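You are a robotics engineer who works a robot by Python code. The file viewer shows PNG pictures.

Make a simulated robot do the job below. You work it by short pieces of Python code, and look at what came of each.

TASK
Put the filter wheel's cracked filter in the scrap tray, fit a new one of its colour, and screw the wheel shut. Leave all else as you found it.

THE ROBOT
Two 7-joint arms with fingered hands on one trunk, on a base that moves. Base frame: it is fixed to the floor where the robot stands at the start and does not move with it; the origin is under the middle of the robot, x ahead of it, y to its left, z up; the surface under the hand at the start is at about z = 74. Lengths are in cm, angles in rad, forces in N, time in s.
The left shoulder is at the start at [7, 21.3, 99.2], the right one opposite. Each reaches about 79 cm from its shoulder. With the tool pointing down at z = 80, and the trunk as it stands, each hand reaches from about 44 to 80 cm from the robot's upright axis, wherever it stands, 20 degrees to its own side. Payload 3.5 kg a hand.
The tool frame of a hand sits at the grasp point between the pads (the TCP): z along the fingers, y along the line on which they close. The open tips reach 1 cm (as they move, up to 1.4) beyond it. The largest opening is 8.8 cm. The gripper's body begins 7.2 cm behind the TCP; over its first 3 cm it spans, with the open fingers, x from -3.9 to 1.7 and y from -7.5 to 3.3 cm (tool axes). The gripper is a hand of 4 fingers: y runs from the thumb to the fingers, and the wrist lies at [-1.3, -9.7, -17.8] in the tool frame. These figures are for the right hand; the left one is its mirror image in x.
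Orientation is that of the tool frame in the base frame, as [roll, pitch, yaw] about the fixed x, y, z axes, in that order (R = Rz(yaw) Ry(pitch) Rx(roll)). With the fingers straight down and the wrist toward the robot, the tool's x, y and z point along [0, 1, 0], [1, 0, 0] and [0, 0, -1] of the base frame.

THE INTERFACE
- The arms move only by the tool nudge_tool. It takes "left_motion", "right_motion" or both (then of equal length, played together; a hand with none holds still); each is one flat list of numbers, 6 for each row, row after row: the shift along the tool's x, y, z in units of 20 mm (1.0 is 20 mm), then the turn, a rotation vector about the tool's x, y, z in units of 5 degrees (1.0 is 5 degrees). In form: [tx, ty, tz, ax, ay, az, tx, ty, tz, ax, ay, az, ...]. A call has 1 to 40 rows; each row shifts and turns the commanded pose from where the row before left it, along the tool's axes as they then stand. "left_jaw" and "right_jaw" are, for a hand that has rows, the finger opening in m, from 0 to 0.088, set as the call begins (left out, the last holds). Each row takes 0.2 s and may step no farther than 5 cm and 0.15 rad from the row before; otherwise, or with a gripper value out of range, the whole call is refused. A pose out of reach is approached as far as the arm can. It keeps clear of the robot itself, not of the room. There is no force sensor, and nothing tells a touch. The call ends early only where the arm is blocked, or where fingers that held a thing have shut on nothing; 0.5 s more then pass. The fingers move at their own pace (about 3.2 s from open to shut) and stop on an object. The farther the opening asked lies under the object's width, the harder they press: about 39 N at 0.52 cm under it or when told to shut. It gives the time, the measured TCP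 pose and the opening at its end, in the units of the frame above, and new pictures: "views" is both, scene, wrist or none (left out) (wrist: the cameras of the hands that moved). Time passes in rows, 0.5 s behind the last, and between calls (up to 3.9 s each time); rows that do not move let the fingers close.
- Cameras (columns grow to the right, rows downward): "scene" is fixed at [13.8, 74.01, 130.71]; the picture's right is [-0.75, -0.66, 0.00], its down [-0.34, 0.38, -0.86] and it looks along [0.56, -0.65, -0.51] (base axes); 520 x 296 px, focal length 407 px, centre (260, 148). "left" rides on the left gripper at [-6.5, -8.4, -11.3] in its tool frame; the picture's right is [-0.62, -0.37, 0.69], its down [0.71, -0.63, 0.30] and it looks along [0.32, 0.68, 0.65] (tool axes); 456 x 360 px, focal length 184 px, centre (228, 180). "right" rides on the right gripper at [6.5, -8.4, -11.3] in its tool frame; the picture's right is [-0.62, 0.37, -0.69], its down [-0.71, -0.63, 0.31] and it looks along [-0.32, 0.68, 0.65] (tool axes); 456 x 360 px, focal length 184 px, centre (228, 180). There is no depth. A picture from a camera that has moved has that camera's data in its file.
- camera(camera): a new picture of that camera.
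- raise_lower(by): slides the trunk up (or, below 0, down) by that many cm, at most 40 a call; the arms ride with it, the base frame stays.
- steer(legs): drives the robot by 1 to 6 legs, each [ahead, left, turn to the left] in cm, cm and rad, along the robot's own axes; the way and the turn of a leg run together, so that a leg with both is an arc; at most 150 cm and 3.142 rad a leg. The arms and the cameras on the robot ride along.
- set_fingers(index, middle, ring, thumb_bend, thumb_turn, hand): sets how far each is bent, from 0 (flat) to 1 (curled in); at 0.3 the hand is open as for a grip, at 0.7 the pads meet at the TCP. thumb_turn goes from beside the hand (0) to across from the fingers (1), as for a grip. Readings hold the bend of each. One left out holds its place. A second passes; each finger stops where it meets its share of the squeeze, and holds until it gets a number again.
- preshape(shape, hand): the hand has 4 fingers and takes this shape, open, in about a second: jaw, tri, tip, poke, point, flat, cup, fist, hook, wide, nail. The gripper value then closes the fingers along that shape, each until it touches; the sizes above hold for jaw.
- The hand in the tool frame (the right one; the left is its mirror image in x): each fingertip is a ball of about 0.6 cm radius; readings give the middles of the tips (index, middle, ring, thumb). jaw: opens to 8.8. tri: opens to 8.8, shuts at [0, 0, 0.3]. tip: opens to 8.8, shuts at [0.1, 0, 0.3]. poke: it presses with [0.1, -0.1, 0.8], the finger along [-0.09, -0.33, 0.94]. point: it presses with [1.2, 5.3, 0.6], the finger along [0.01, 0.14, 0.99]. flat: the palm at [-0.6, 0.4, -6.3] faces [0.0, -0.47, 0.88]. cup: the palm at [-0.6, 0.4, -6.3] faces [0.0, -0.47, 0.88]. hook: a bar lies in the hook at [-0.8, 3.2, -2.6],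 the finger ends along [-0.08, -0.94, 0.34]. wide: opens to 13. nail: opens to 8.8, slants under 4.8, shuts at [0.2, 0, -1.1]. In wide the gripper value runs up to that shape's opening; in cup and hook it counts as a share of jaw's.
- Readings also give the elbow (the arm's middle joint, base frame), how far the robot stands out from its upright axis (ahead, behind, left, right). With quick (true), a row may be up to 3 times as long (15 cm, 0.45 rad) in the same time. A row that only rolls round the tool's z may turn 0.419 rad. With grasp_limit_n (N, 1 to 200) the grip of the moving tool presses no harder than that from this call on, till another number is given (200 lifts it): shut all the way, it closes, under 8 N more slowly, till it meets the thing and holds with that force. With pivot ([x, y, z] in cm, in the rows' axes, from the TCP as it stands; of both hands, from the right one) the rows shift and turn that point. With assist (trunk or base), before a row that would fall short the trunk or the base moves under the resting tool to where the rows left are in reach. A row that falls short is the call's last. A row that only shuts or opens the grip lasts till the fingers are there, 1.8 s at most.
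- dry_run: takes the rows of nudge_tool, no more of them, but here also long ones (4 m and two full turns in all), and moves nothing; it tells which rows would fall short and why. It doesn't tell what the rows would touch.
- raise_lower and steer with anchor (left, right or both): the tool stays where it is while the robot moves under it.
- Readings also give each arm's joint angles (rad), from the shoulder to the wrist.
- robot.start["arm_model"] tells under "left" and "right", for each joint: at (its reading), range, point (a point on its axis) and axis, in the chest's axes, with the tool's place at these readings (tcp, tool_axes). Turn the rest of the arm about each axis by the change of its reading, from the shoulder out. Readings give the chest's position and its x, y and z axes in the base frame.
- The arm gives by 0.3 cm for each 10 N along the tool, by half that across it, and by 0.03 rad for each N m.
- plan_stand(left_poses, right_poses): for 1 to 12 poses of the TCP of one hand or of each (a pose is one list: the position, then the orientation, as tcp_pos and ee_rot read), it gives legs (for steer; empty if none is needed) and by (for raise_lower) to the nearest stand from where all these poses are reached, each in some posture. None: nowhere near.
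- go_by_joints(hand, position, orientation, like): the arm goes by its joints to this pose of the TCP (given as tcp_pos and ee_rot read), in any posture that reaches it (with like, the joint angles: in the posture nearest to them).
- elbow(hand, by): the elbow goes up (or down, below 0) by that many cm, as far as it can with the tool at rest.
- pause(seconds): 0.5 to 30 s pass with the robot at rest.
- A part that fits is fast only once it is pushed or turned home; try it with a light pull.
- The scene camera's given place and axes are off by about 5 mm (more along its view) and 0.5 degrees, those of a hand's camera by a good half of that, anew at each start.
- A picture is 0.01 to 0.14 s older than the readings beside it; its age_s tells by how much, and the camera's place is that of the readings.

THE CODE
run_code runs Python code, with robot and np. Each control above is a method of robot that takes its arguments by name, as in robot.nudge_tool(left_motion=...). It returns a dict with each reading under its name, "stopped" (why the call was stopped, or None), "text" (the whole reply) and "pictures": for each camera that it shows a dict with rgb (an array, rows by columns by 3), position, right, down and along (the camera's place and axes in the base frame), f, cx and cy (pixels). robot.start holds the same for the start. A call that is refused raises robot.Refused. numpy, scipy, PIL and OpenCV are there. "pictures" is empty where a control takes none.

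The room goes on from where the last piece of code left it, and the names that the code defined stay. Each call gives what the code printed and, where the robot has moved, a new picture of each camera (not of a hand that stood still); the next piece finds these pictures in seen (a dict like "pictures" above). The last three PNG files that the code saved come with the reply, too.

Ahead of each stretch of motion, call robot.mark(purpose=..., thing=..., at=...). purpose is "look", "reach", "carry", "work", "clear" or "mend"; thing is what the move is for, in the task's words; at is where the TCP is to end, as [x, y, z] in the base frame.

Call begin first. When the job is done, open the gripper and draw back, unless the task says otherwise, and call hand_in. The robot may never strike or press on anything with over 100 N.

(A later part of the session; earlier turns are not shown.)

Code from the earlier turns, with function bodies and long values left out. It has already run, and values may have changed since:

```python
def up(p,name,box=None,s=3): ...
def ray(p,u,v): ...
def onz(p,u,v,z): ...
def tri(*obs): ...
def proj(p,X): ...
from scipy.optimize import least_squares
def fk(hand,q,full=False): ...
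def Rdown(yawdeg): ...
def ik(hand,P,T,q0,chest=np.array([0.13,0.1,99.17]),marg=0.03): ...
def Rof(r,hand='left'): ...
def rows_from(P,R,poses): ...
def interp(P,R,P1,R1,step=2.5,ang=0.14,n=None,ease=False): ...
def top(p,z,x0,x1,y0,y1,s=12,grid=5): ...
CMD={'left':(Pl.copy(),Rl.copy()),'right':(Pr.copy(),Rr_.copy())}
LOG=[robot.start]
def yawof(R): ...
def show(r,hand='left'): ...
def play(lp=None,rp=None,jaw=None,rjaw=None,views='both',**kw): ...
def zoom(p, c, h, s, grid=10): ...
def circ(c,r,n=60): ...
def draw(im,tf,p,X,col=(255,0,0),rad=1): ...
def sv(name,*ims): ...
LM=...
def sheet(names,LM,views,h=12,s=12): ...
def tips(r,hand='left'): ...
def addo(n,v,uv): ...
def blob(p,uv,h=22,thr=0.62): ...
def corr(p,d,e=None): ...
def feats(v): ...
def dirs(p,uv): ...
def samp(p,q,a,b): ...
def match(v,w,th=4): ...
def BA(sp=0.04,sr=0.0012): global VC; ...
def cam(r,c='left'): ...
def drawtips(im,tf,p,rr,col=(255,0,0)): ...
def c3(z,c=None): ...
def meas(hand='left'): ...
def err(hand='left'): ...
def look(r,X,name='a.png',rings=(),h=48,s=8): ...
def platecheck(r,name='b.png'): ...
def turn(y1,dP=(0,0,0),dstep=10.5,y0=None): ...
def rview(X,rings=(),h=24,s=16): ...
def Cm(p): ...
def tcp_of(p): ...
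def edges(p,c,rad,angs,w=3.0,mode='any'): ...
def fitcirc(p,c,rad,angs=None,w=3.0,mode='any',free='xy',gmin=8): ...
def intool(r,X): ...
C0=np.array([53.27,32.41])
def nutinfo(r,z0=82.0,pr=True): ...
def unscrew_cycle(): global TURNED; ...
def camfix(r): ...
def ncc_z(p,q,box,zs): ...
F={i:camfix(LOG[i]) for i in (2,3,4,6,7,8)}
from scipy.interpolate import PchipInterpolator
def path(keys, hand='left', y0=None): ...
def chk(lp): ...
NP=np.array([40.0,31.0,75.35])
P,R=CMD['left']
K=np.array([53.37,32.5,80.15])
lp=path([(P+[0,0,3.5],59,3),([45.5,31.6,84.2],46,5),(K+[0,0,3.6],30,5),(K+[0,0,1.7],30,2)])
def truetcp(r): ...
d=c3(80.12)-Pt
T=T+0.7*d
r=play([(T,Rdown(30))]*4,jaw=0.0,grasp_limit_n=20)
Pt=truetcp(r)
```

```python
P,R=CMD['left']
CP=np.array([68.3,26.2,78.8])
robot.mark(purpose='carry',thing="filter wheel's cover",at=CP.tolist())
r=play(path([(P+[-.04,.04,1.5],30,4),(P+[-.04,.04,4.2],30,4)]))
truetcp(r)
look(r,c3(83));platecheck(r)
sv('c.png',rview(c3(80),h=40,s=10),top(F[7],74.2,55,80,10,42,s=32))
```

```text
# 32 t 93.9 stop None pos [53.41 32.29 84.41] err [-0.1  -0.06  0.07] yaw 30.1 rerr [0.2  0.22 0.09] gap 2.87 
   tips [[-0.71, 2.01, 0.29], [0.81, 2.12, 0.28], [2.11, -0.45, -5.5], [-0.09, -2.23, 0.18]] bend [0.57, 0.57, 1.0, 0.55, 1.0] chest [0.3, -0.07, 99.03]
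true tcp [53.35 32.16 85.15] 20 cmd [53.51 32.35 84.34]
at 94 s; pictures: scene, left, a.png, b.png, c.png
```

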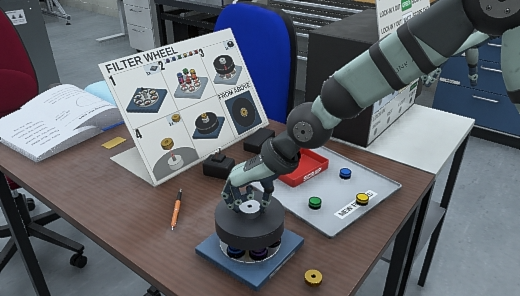

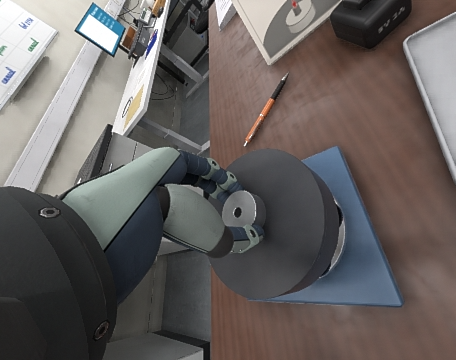

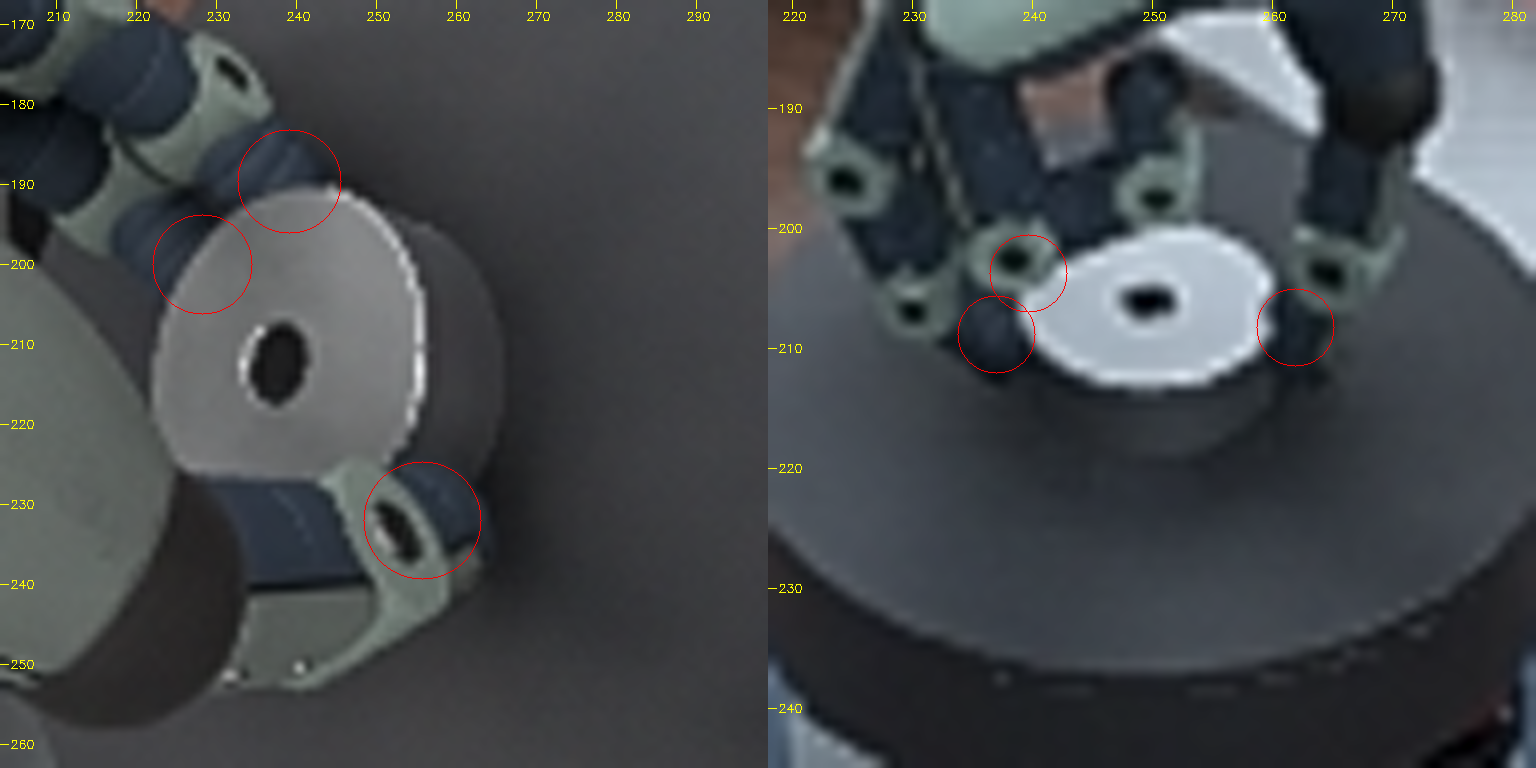

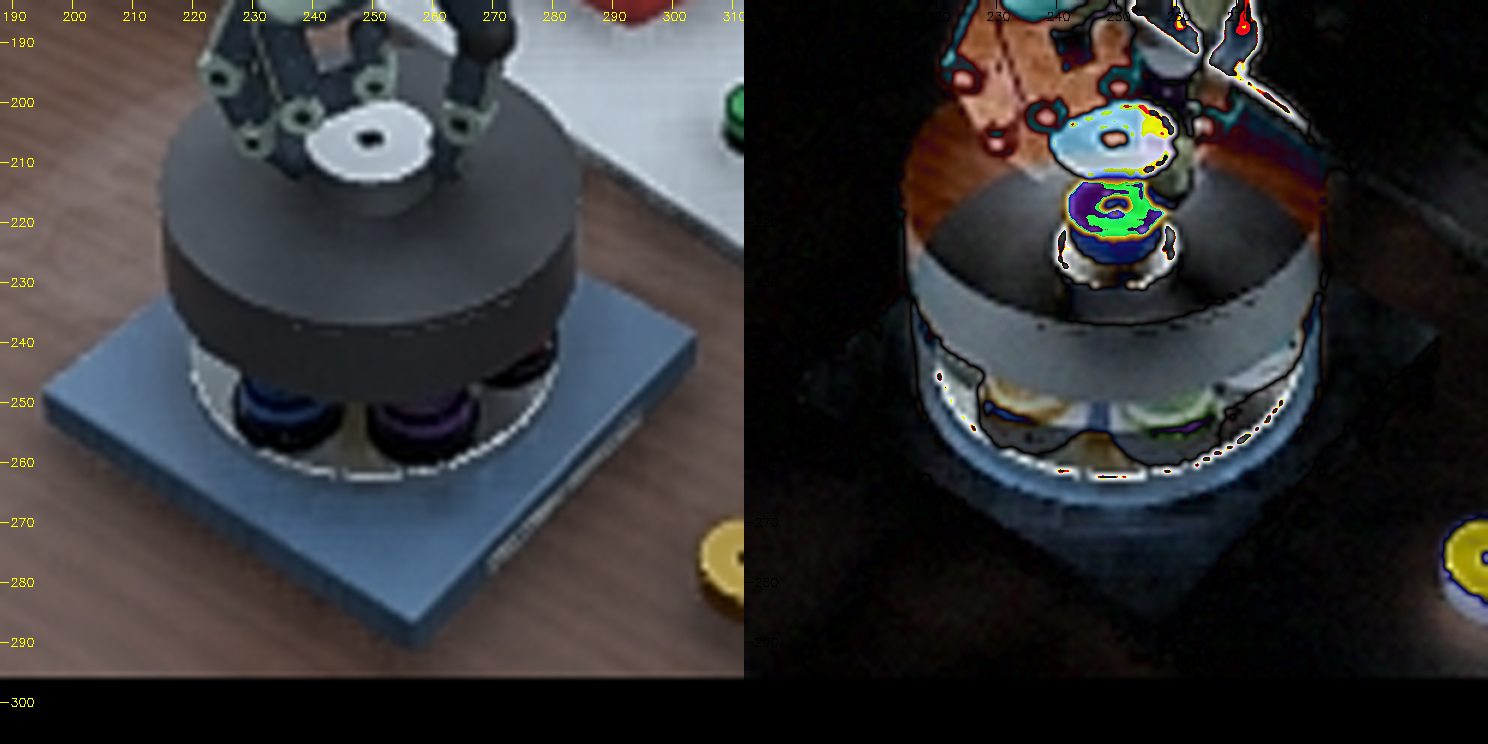

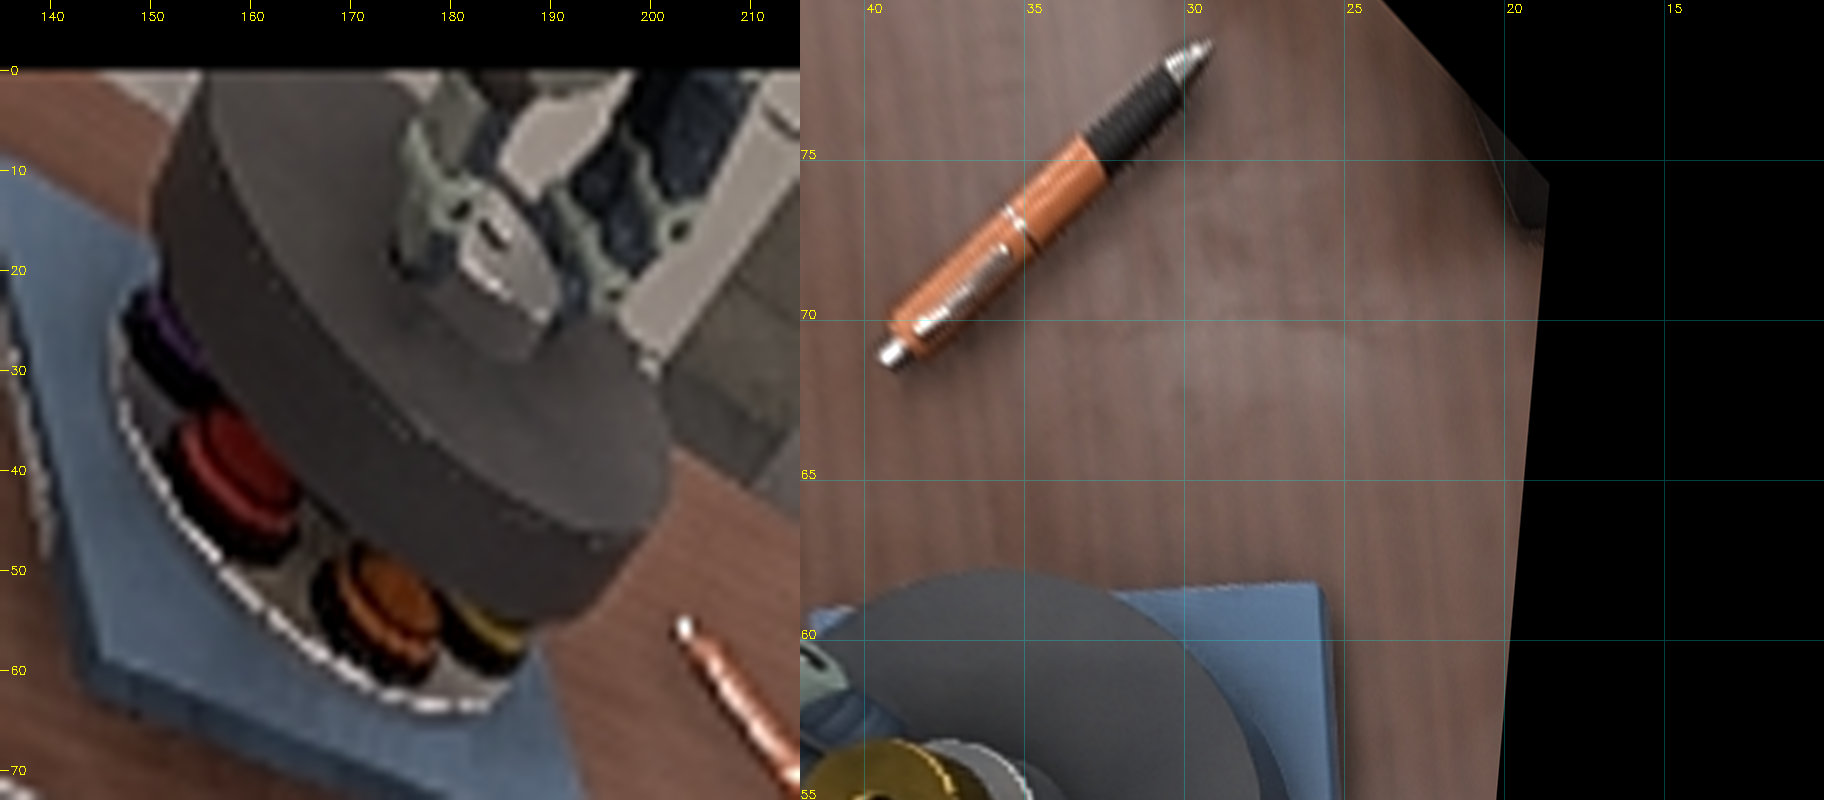

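```python
def coverinfo(r,z=None):
    p=cam(r);P,R=tcp_of(r['pictures']['left'])
    c=P+R@np.array([0,0,1.13])
    cv,n=fitcirc(p,c,6.3,w=4,free='xyz')
    kb,n2=fitcirc(p,cv[:3]+[0,0,1.37],1.9,w=2.5,mode='dark',free='xy')
    print('cover top in tool',intool(r,cv[:3]),n,'knob',intool(r,kb[:3]),n2,'world',cv[:3])
    return cv
for i in (31,32):cv=coverinfo(LOG[i])
p=cam(LOG[31]);cv=coverinfo(LOG[31])
az=np.degrees(np.arctan2(*(p['position'][:2]-cv[:2])[::-1]))
print(fitcirc(p,cv[:3]-[0,0,3.2],6.3,angs=np.arange(az-35,az+35,2),w=3,mode='bright',free='z'))
p=cam(LOG[27]);az=np.degrees(np.arctan2(*(p['position'][:2]-C0)[::-1]))
cv2,_=fitcirc(p,c3(79),6.3,w=4,free='xyz');print(cv2,fitcirc(p,cv2[:3]-[0,0,3.2],6.3,angs=np.arange(az-45,az+45,2),w=4,mode='bright',free='z'))
p=VC['S'];cv2,_=fitcirc(p,c3(79),6.3,w=3,free='xy');print(cv2,fitcirc(p,cv2[:3]-[0,0,3.2],6.3,angs=np.arange(133-55,133+55,2),w=3,mode='bright',free='z'))
```

```text
cover top in tool [ 0.12 -0.03  1.13] 64 knob [ 0.12 -0.   -0.24] 61 world [53.25 32.37 78.96]
cover top in tool [ 0.07 -0.02  1.13] 49 knob [ 0.12 -0.03 -0.23] 62 world [53.3  32.45 83.27]
cover top in tool [ 0.12 -0.03  1.13] 64 knob [ 0.12 -0.   -0.24] 61 world [53.25 32.37 78.96]
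(array([53.25, 32.37, 75.93,  6.3 ]), 35)
[53.13 32.4  79.01  6.3 ] (array([53.13, 32.4 , 75.97,  6.3 ]), 45)
[53.26 32.4  79.    6.3 ] (array([53.26, 32.4 , 75.96,  6.3 ]), 44)
at 94 s; pictures: none, as the robot has not moved
```

```python
P,R=CMD['left']
CP=np.array([68.75,26.5,78.3])
robot.mark(purpose='carry',thing="filter wheel's cover",at=CP.tolist())
lp=path([(P+[0.2,0,3.0],30,3),([62,29,87.8],30,6),([68.75,26.5,83.5],30,6),(CP+[0,0,.6],30,4),(CP,30,2)])
chk(lp)
r=play(lp)
coverinfo(r)
sv('a.png',zoom(r['pictures']['scene'],(250,240),40,10)[0],rview(c3(78),h=40,s=10))
up(r['pictures']['left'],'b.png',s=3)
```

```text
rows 21 max step 1.94 cm max turn 0.000
every row is in reach

# 33 t 98.5 stop None pos [68.62 26.35 78.28] err [-0.13 -0.15 -0.02] yaw 30.1 rerr [0.2  0.22 0.09] gap 2.76 
   tips [[-0.74, 2.09, 0.31], [0.81, 2.12, 0.28], [2.11, -0.45, -5.5], [-0.13, -2.17, 0.2]] bend [0.57, 0.57, 1.0, 0.55, 1.0] chest [0.36, -0.1, 99.14]
cover top in tool [ 0.08 -0.02  1.16] 58 knob [ 0.08 -0.01 -0.21] 52 world [68.55 26.36 77.21]
Traceback (most recent call last):
  File "code33", line 9, in <module>
    sv('a.png',zoom(r['pictures']['scene'],(250,240),40,10)[0],rview(c3(78),h=40,s=10))
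               ~~~~^^^^^^^^^^^^^^^^^^^^^^^^^^^^^^^^^^^^^^^^
  File "code9", line 7, in zoom
    im=cv2.copyMakeBorder(p['rgb'],200,200,200,200,cv2.BORDER_CONSTANT)[y0+200:y0+200+2*h,x0+200:x0+200+2*h]
       ^^^^^^^^^^^^^^^^^^
AttributeError: 'numpy.ndarray' object has no attribute 'copyMakeBorder'
at 99 s; pictures: scene, left
```

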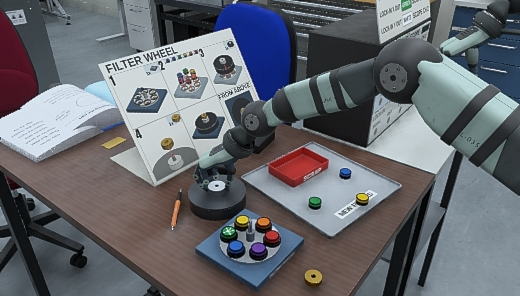

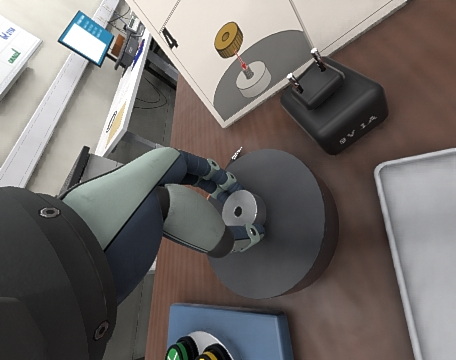

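```python
import cv2
r=LOG[33]
im,tf=zoom(r['pictures']['scene'],(250,240),36,14);print(tf)
sv('a.png',im)
rc33=robot.camera(camera='right');R33=cam(rc33,'right')
im,tf=zoom(R33,proj(R33,c3(78)),36,14);print(tf);sv('b.png',im)
S33=cam(r,'scene')
sv('c.png',top(S33,77.9,46,61,25,40,s=50,grid=1),top(R33,77.9,46,61,25,40,s=50,grid=1))
```

```text
(214, 204, 14)
(135, 3, 14)
at 99 s; pictures: a.png, b.png, c.png
```

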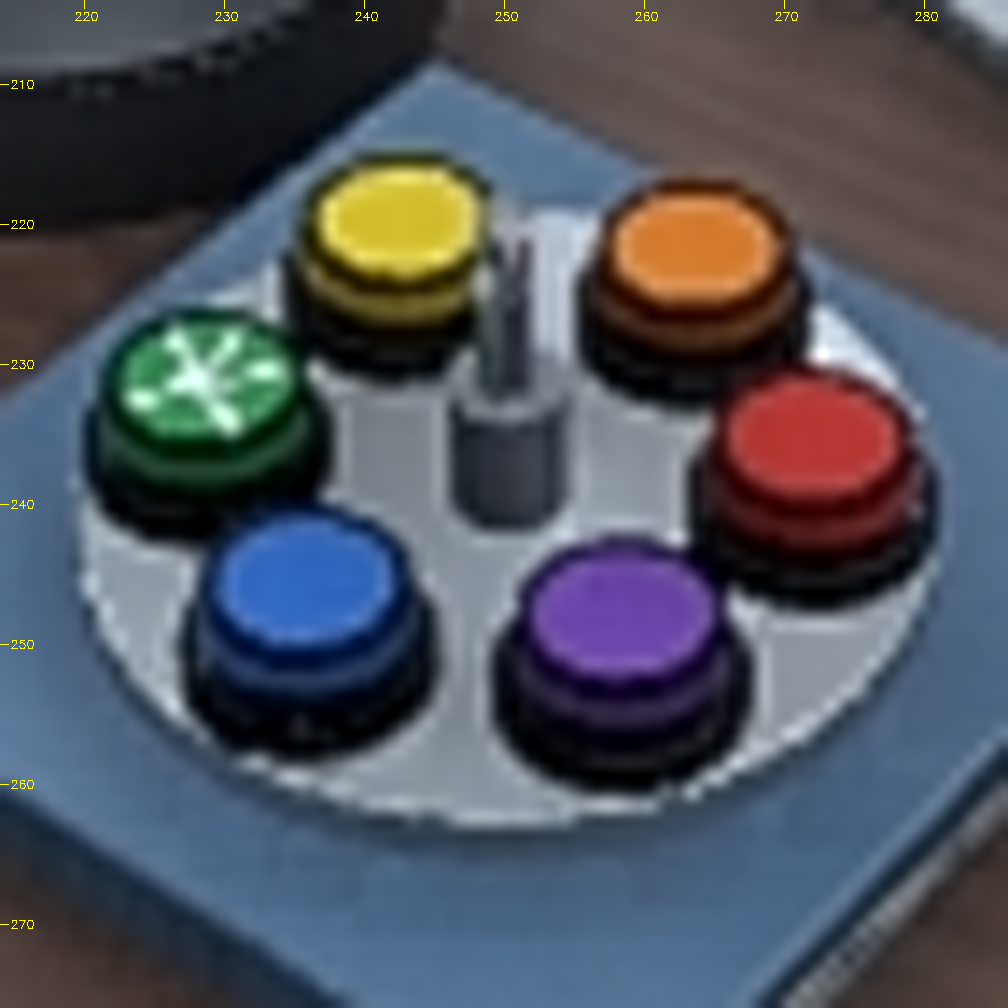

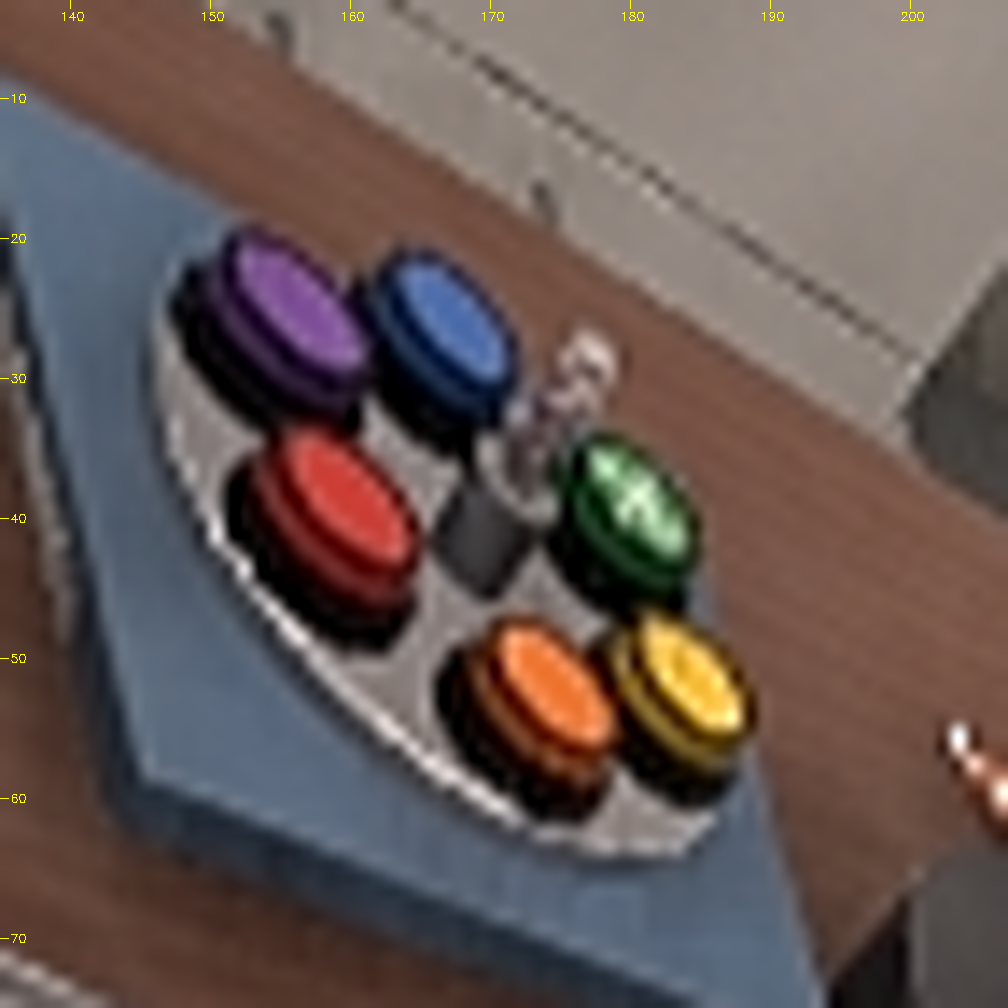

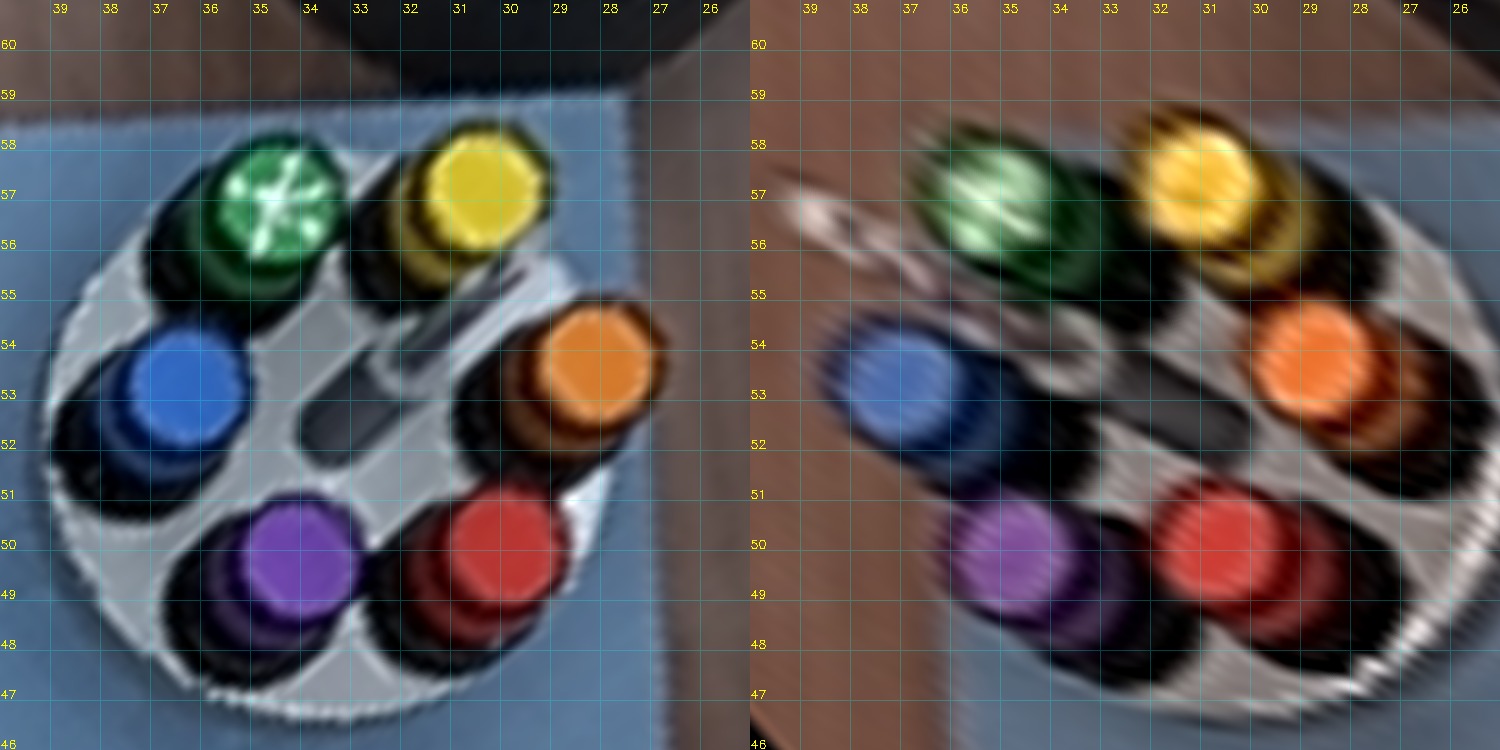

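```python
FC={}
for n,xy in dict(yellow=(57.0,30.6),orange=(53.5,28.3),red=(49.8,30.1),purple=(49.6,34.3),blue=(53.05,36.5)).items():
    X=np.r_[xy,78.2];a=blob(S33,proj(S33,X))[0];b=blob(R33,proj(R33,X),h=10)[0]
    FC[n]=tri((S33,*a),(R33,*b))[0];print(n,tri((S33,*a),(R33,*b)))
FC['green']=FC['yellow']+FC['purple']-FC['red'];print(FC['green'])
ims=[]
for i in (6,9,29,2):
    rr=LOG[i];p=cam(rr,'scene');P=np.array(rr['left_tcp_pos']);R=Rof(rr)
    im,tf=zoom(p,proj(p,P+R@[0,-2,-1.5]),24,8)
    for z in (-3.7,-3,-2,-1):draw(im,tf,p,circ(P+R@[1.77,-3.76,z],0.38,12),col=(255,0,0))
    ims.append(im)
sv('a.png',*ims)
```

```text
yellow (array([56.95, 30.58, 78.19]), [0.02, 0.02])
orange (array([53.52, 28.32, 78.18]), [0.02, 0.02])
red (array([49.84, 30.16, 78.19]), [0.0, 0.0])
purple (array([49.63, 34.23, 78.19]), [0.03, 0.03])
blue (array([53.04, 36.5 , 78.19]), [0.01, 0.01])
[56.74 34.65 78.19]
at 99 s; pictures: a.png
```

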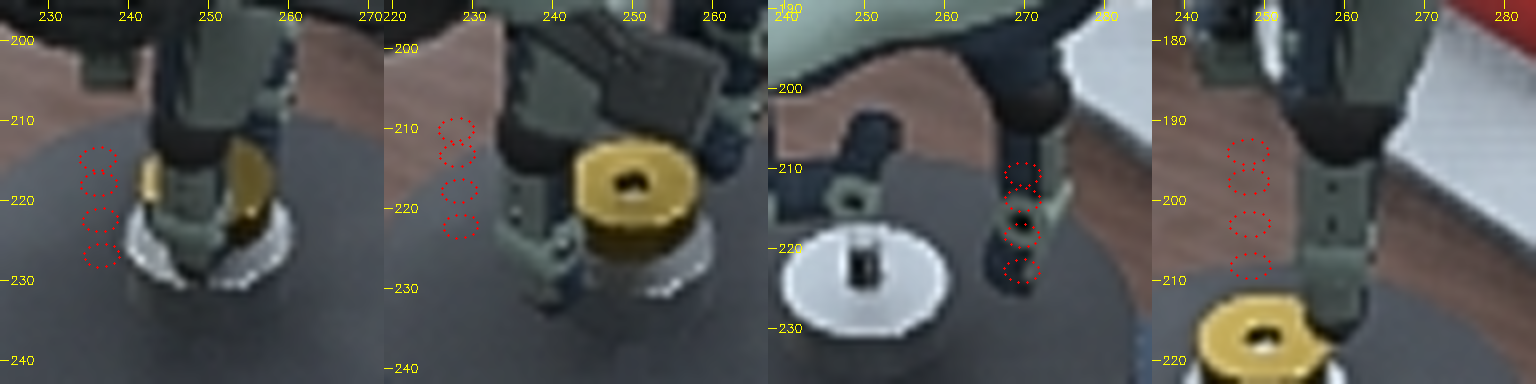

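```python
P,R=CMD['left']
robot.mark(purpose='clear',thing="filter wheel's cover",at=P.tolist())
r=play([(P+[0,0,-.05],R)]*5,jaw=0.052);iCover=len(LOG)-1
coverinfo(r)
Gf=np.array([56.74,34.65,78.0])
robot.mark(purpose='reach',thing='cracked green filter',at=Gf.tolist())
lp=path([(P+[-.2,0.1,2.8],31,3),([62,32,81.8],46,4),(Gf+[.1,0,2.6],55,5)])
chk(lp)
r=play(lp)
look(r,Gf,rings=[(FC['green'],1.35)])
up(r['pictures']['left'],'b.png',box=(190,130,400,340),s=5)
```

```text
# 34 t 100.7 stop None pos [68.64 26.24 78.26] err [-0.11 -0.26  0.01] yaw 30.1 rerr [0.2  0.22 0.09] gap 5.17 
   tips [[-0.66, 3.24, 0.44], [0.75, 3.16, 0.44], [2.12, -0.58, -4.61], [0.03, -3.33, 0.22]] bend [0.46, 0.46, 0.95, 0.47, 0.99] chest [0.34, -0.11, 99.14]
cover top in tool [ 0.08 -0.04  1.18] 59 knob [ 0.07 -0.04 -0.19] 78 world [68.48 26.24 77.19]
rows 12 max step 2.79 cm max turn 0.084
every row is in reach

# 35 t 103.5 stop None pos [56.47 34.32 80.59] err [-0.37 -0.33 -0.01] yaw 55.1 rerr [ 0.17 -0.12  0.07] gap 5.17 
   tips [[-0.66, 3.24, 0.44], [0.75, 3.16, 0.44], [2.12, -0.58, -4.61], [0.03, -3.33, 0.22]] bend [0.46, 0.46, 0.95, 0.47, 0.99] chest [0.31, -0.1, 99.14]
at 104 s; pictures: scene, left, a.png, b.png
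```

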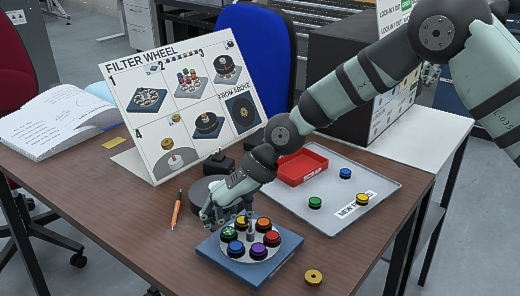

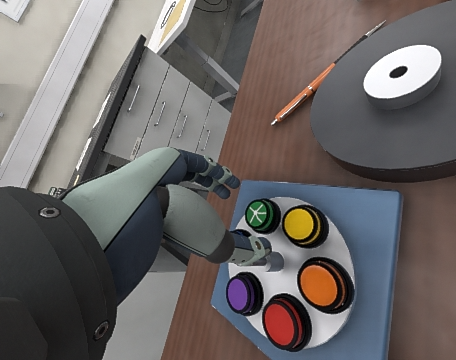

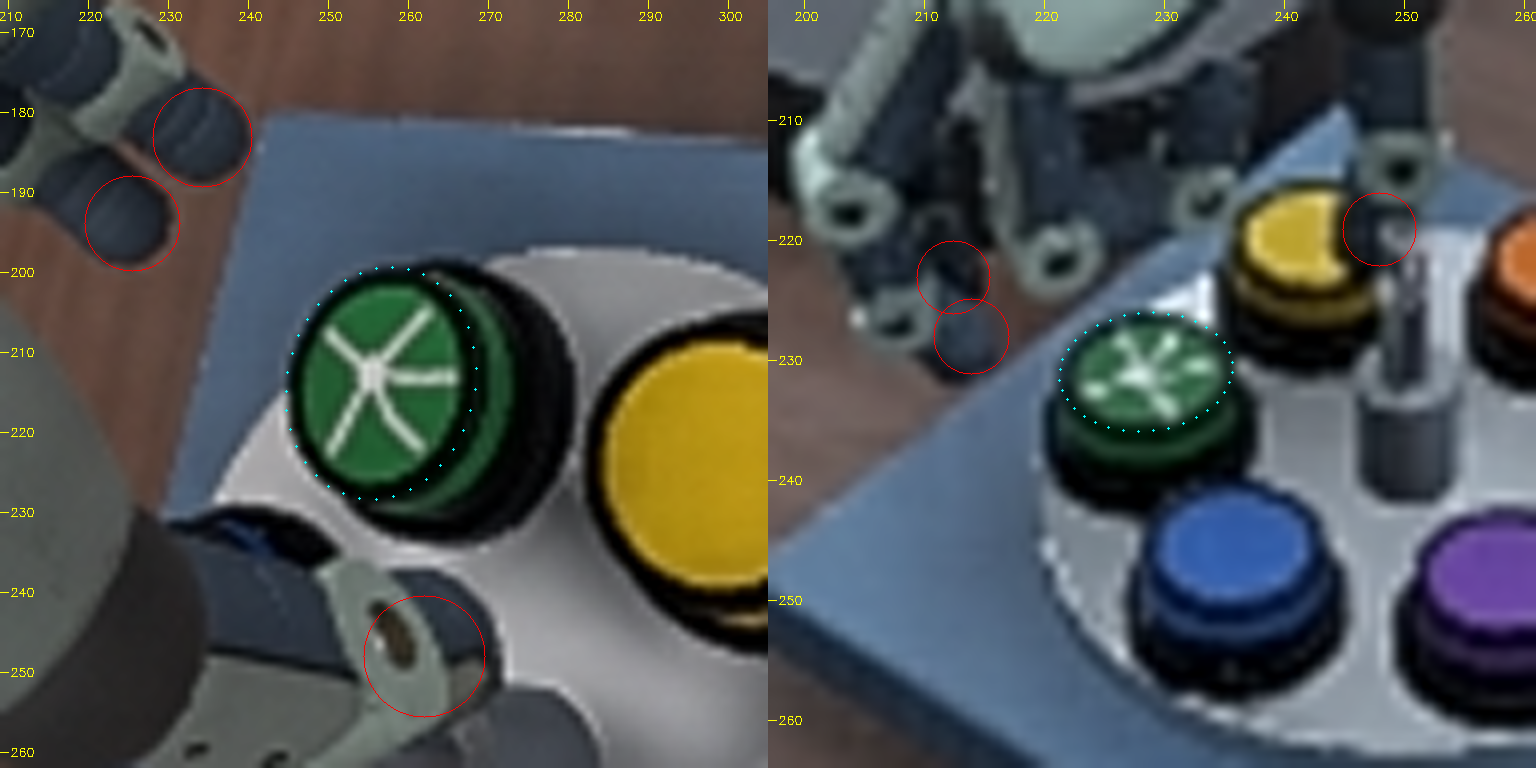

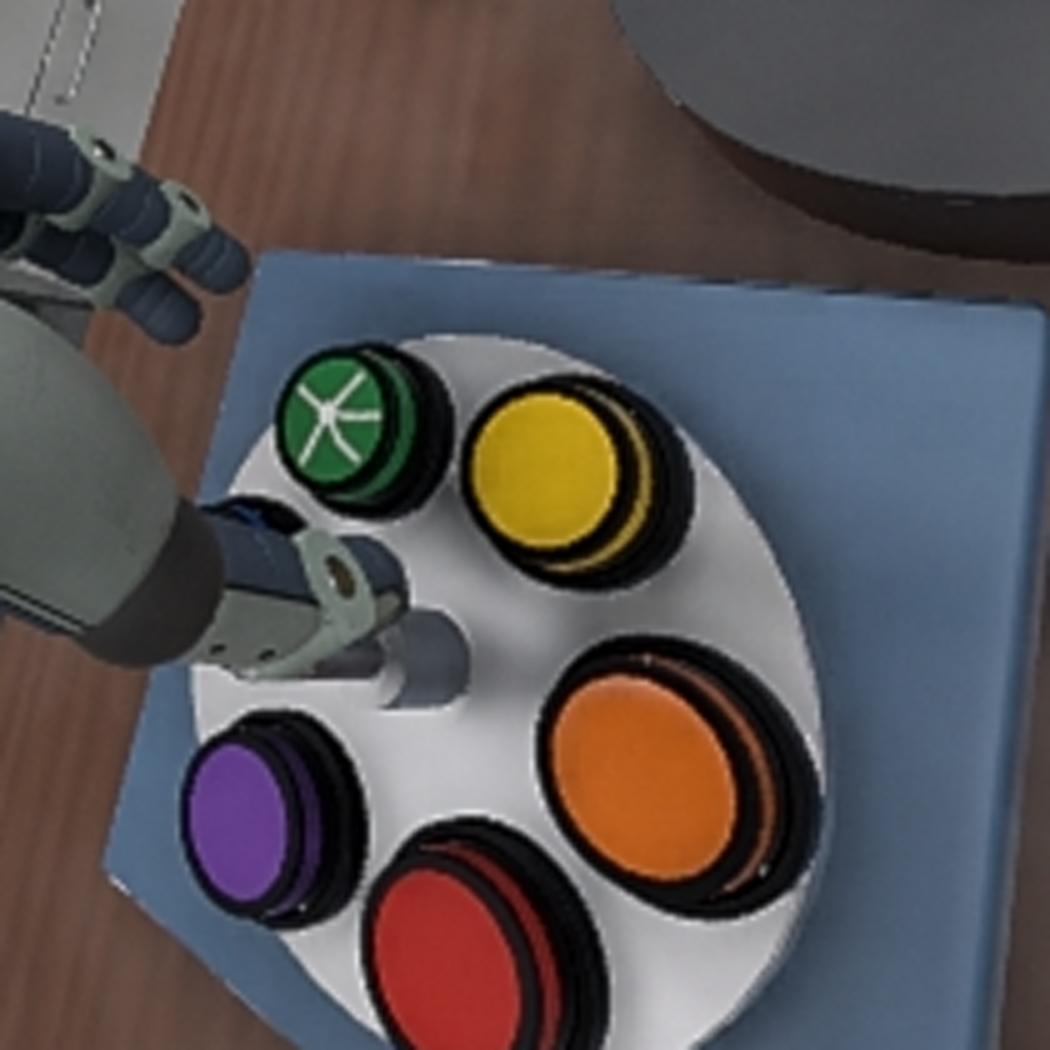

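```python
def gam(im,g=0.5): return (255*(im/255.)**g).astype(np.uint8)
def wheelfix(r,names=('yellow','orange','red','purple'),pr=True):
    p=cam(r);o=np.array(p['position']);A=[];B=[]
    for n in names:
        uv=proj(p,FC[n])
        if not(10<uv[0]<446 and 10<uv[1]<350):continue
        x,k=fitcirc(p,FC[n],1.1,w=3.5,mode='dark',free='xyr',gmin=15)
        if pr:print('  ',n,x,k)
        if k>40:A.append(x[:3]);B.append(FC[n])
    A,B=np.array(A),np.array(B)
    def f(t):
        s=(o[2]+t[2]-78.19)/(o[2]-78.19)
        return ((o[:2]+t[:2]+(A[:,:2]-o[:2])*s)-B[:,:2]).ravel()
    s=least_squares(f,np.zeros(3));p['position']=o+s.x
    Pt=tcp_of(r['pictures']['left'])[0]+s.x
    print('true tcp',Pt,'cmd',CMD['left'][0],'res',abs(s.fun).max().round(3))
    return p,Pt
p,Pt=wheelfix(r)
print('green',fitcirc(p,FC['green'],1.1,w=2.5,mode='dark',free='xyr',gmin=15))
print('disc',fitcirc(p,c3(76.6),5.8,w=4,mode='dark',free='zr',gmin=15))
ims=[]
for n in ('green','purple'):
    im,tf=zoom(p,proj(p,FC[n]-[0,0,.7]),26,15);im=gam(im)
    for dz,rad in ((0,1.27),(-1.0,1.6),(-1.55,1.6)):draw(im,tf,p,circ(FC[n]+[0,0,dz],rad,36))
    ims.append(im)
sv('a.png',*ims)
ims=[]
for p2 in (F[8],F[6]):
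    im,tf=zoom(p2,proj(p2,LM['green']-[0,0,.7]),20,19);im=gam(im)
    for dz,rad in ((0,1.27),(-1.5,1.27)):draw(im,tf,p2,circ(LM['green']+[0,0,dz],rad,36))
    ims.append(im)
sv('b.png',*ims)
```

```text
yellow [56.97 30.53 78.19  1.14] 90
   orange [53.56 28.29 78.18  1.14] 90
   red [49.92 30.12 78.19  1.13] 90
   purple [49.67 34.2  78.19  1.13] 90
true tcp [56.49 34.53 80.52] cmd [56.84 34.65 80.6 ] res 0.024
green (array([56.7 , 34.66, 78.19,  1.13]), 78)
disc (array([53.27, 32.41, 76.58,  5.79]), 47)
at 104 s; pictures: a.png, b.png
```

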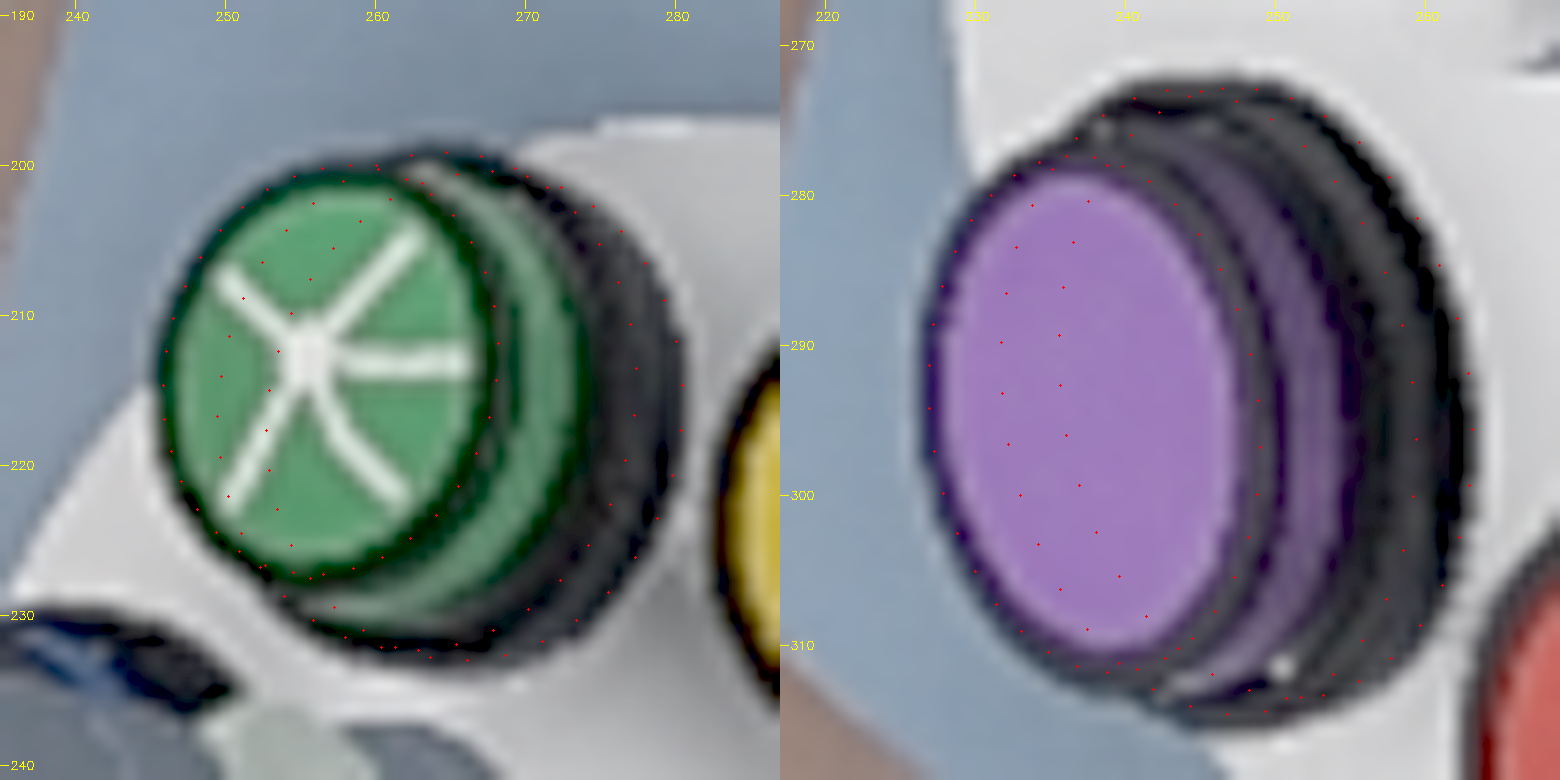

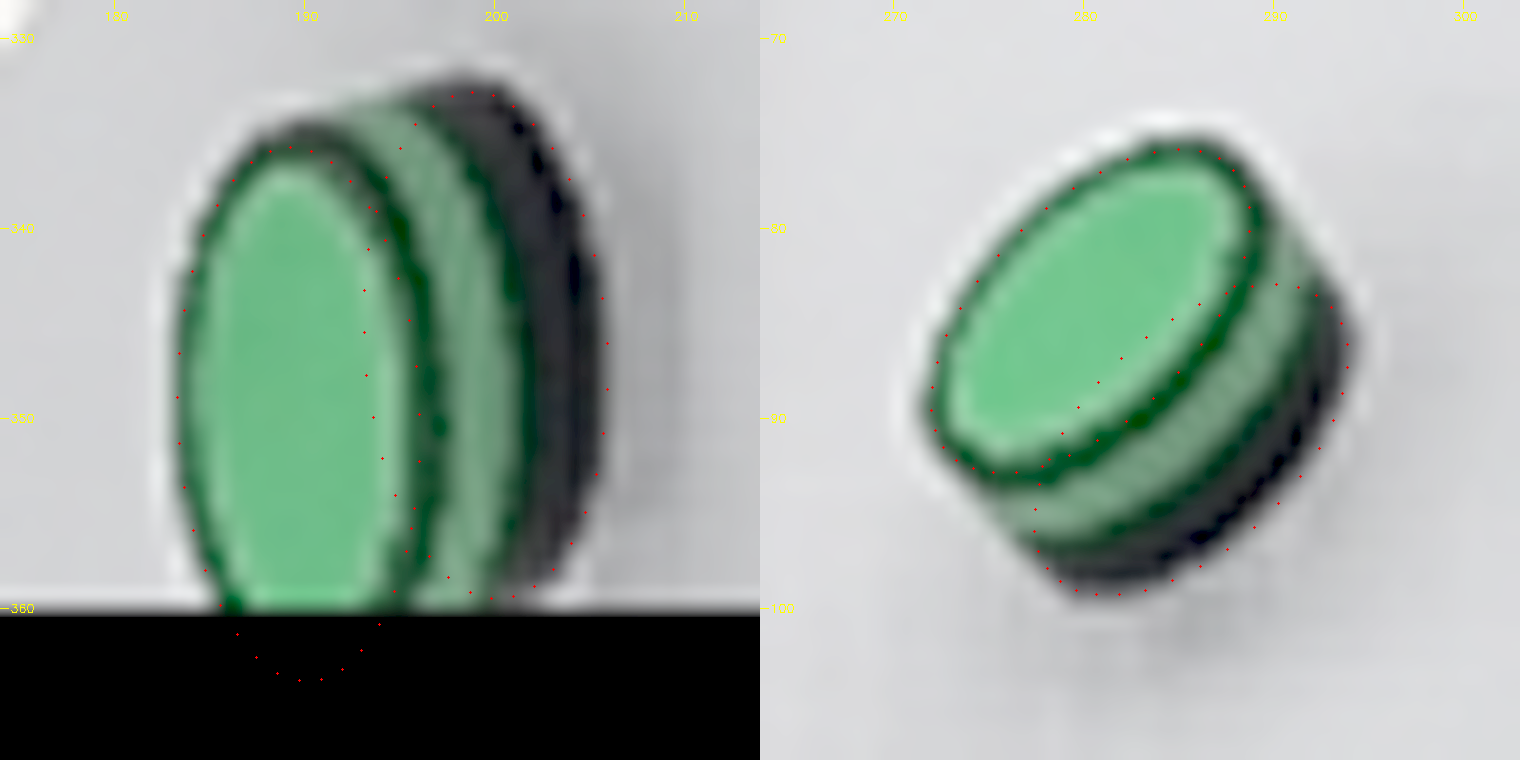

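```python
FC['green']=np.array([56.71,34.66,78.19])
Gf=np.array([56.71,34.66,78.05])
T=CMD['left'][0]+(Gf-Pt)*[.85,.85,1]
r=play([(T+[0,0,2.0],Rdown(55)),(T+[0,0,1.1],Rdown(55)),(T+[0,0,.35],Rdown(55)),(T,Rdown(55))],jaw=0.038)
p,Pt=wheelfix(r)
look(r,Gf,rings=[(FC['green'],1.35)])
```

```text
# 36 t 104.7 stop None pos [56.9  34.51 78.06] err [-0.13 -0.25 -0.07] yaw 54.9 rerr [ 0.31 -0.01 -0.1 ] gap 3.85 
   tips [[-0.71, 2.52, 0.31], [0.81, 2.52, 0.34], [2.12, -0.58, -4.61], [0.02, -2.45, 0.23]] bend [0.53, 0.53, 0.95, 0.52, 1.0] chest [0.28, -0.03, 99.2]
   yellow [56.9  30.62 78.19  1.14] 90
   orange [53.49 28.37 78.18  1.14] 90
   red [49.84 30.2  78.19  1.12] 76
   purple [49.59 34.28 78.19  1.12] 84
true tcp [56.74 34.65 78.11] cmd [57.03 34.76 78.13] res 0.021
at 105 s; pictures: scene, left, a.png
```

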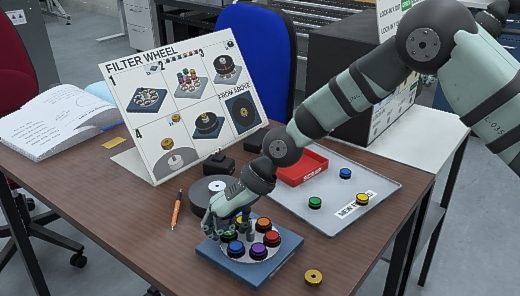

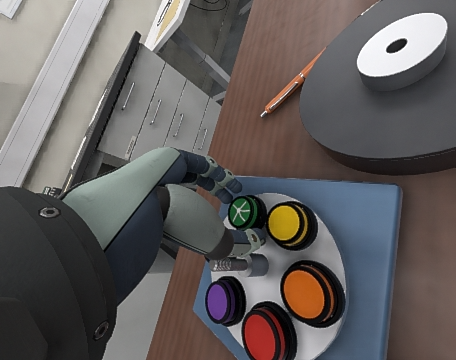

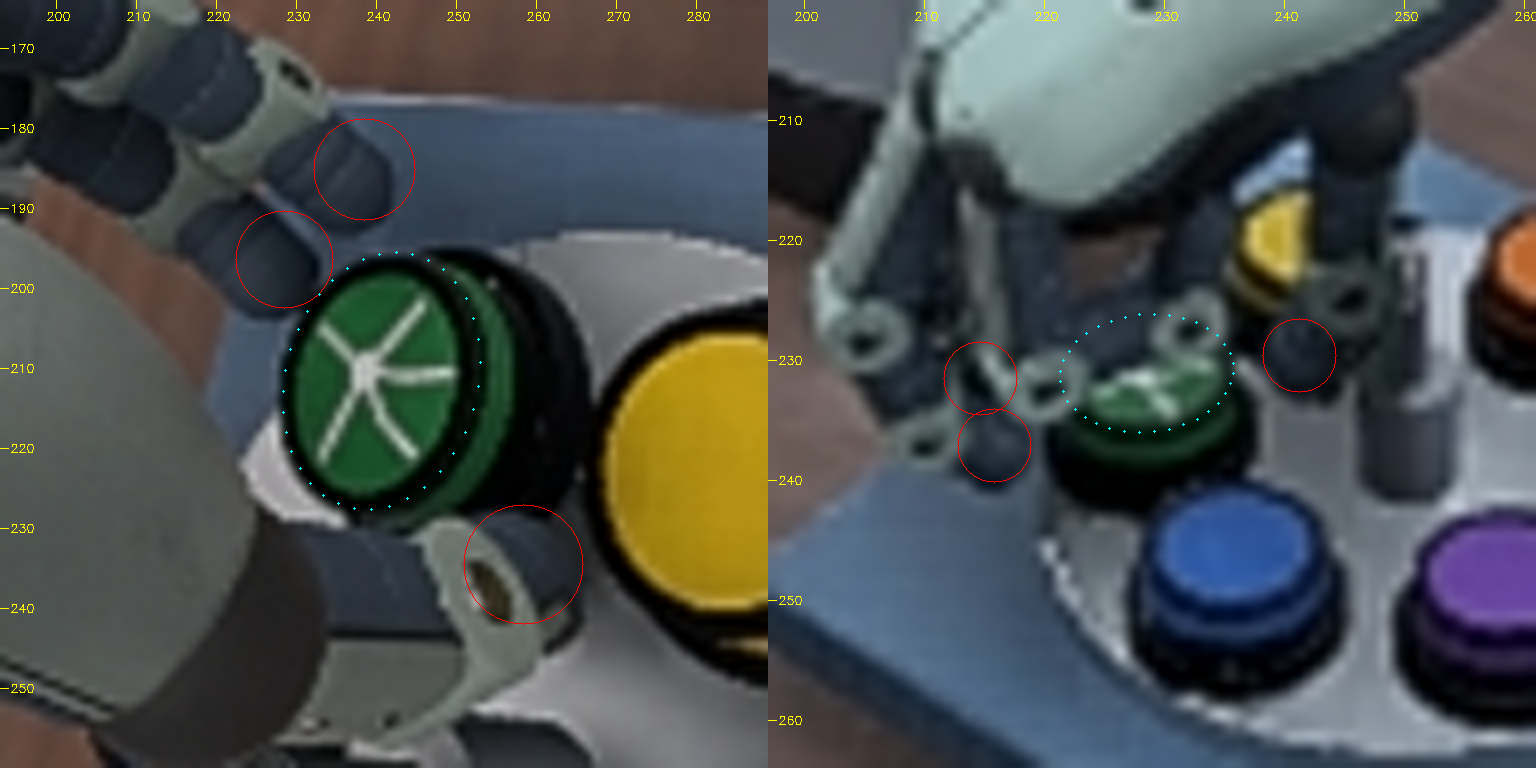

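```python
T=CMD['left'][0]+[-.02,0,-.07]
r=play([(T,Rdown(55))]*5,jaw=0.0,grasp_limit_n=12)
p,Pt=wheelfix(r,pr=False)
def heldfilter(r,z=-0.14):
    p=cam(r);P,R=tcp_of(r['pictures']['left'])
    x,k=fitcirc(p,P+R@[0,0,z],1.125,w=3.5,mode='dark',free='xyr',gmin=15)
    print('filter in tool',intool(r,x[:3]),'r %.3f'%x[3],k,'px',proj(p,x[:3]));return intool(r,x[:3])
heldfilter(r)
SP=np.array([63.3,4.6,76.2])
robot.mark(purpose='carry',thing='cracked green filter',at=SP.tolist())
r=play(path([(T+[0,0,0.7],55,3),(T+[0,0,2.2],55,3)]))
p,Pt=wheelfix(r,pr=False);heldfilter(r)
look(r,Gf,rings=[(FC['green'],1.35)]);platecheck(r)
sv('c.png',gam(zoom(p,proj(p,FC['green']-[0,0,1]),30,14)[0],.6))
```

```text
# 37 t 107.2 stop None pos [56.89 34.53 78.1 ] err [-0.12 -0.23  0.04] yaw 55.1 rerr [ 0.23 -0.02  0.13] gap 2.14 
   tips [[-0.71, 1.76, 0.28], [0.81, 1.87, 0.37], [2.07, -0.46, -5.38], [-0.08, -1.67, 0.13]] bend [0.61, 0.59, 1.0, 0.6, 1.0] chest [0.26, -0.02, 99.2]
true tcp [56.73 34.67 78.14] cmd [57.01 34.76 78.06] res 0.021
filter in tool [ 0.01  0.03 -0.14] r 1.092 65 px [239.09 210.92]
# 38 t 108.9 stop None pos [56.9  34.46 80.48] err [-0.11 -0.3   0.22] yaw 55.1 rerr [ 0.23 -0.02  0.13] gap 2.12 
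   tips [[-0.71, 1.76, 0.28], [0.65, 1.6, 0.45], [2.12, -0.28, -5.61], [-0.08, -1.88, 0.17]] bend [0.6, 0.61, 1.0, 0.6, 1.0] chest [0.29, -0.03, 99.2]
true tcp [56.77 34.64 80.44] cmd [57.01 34.76 80.26] res 0.023
filter in tool [-0.05 -0.05 -0.14] r 1.106 72 px [239.92 211.14]
at 109 s; pictures: scene, left, a.png, b.png, c.png
```

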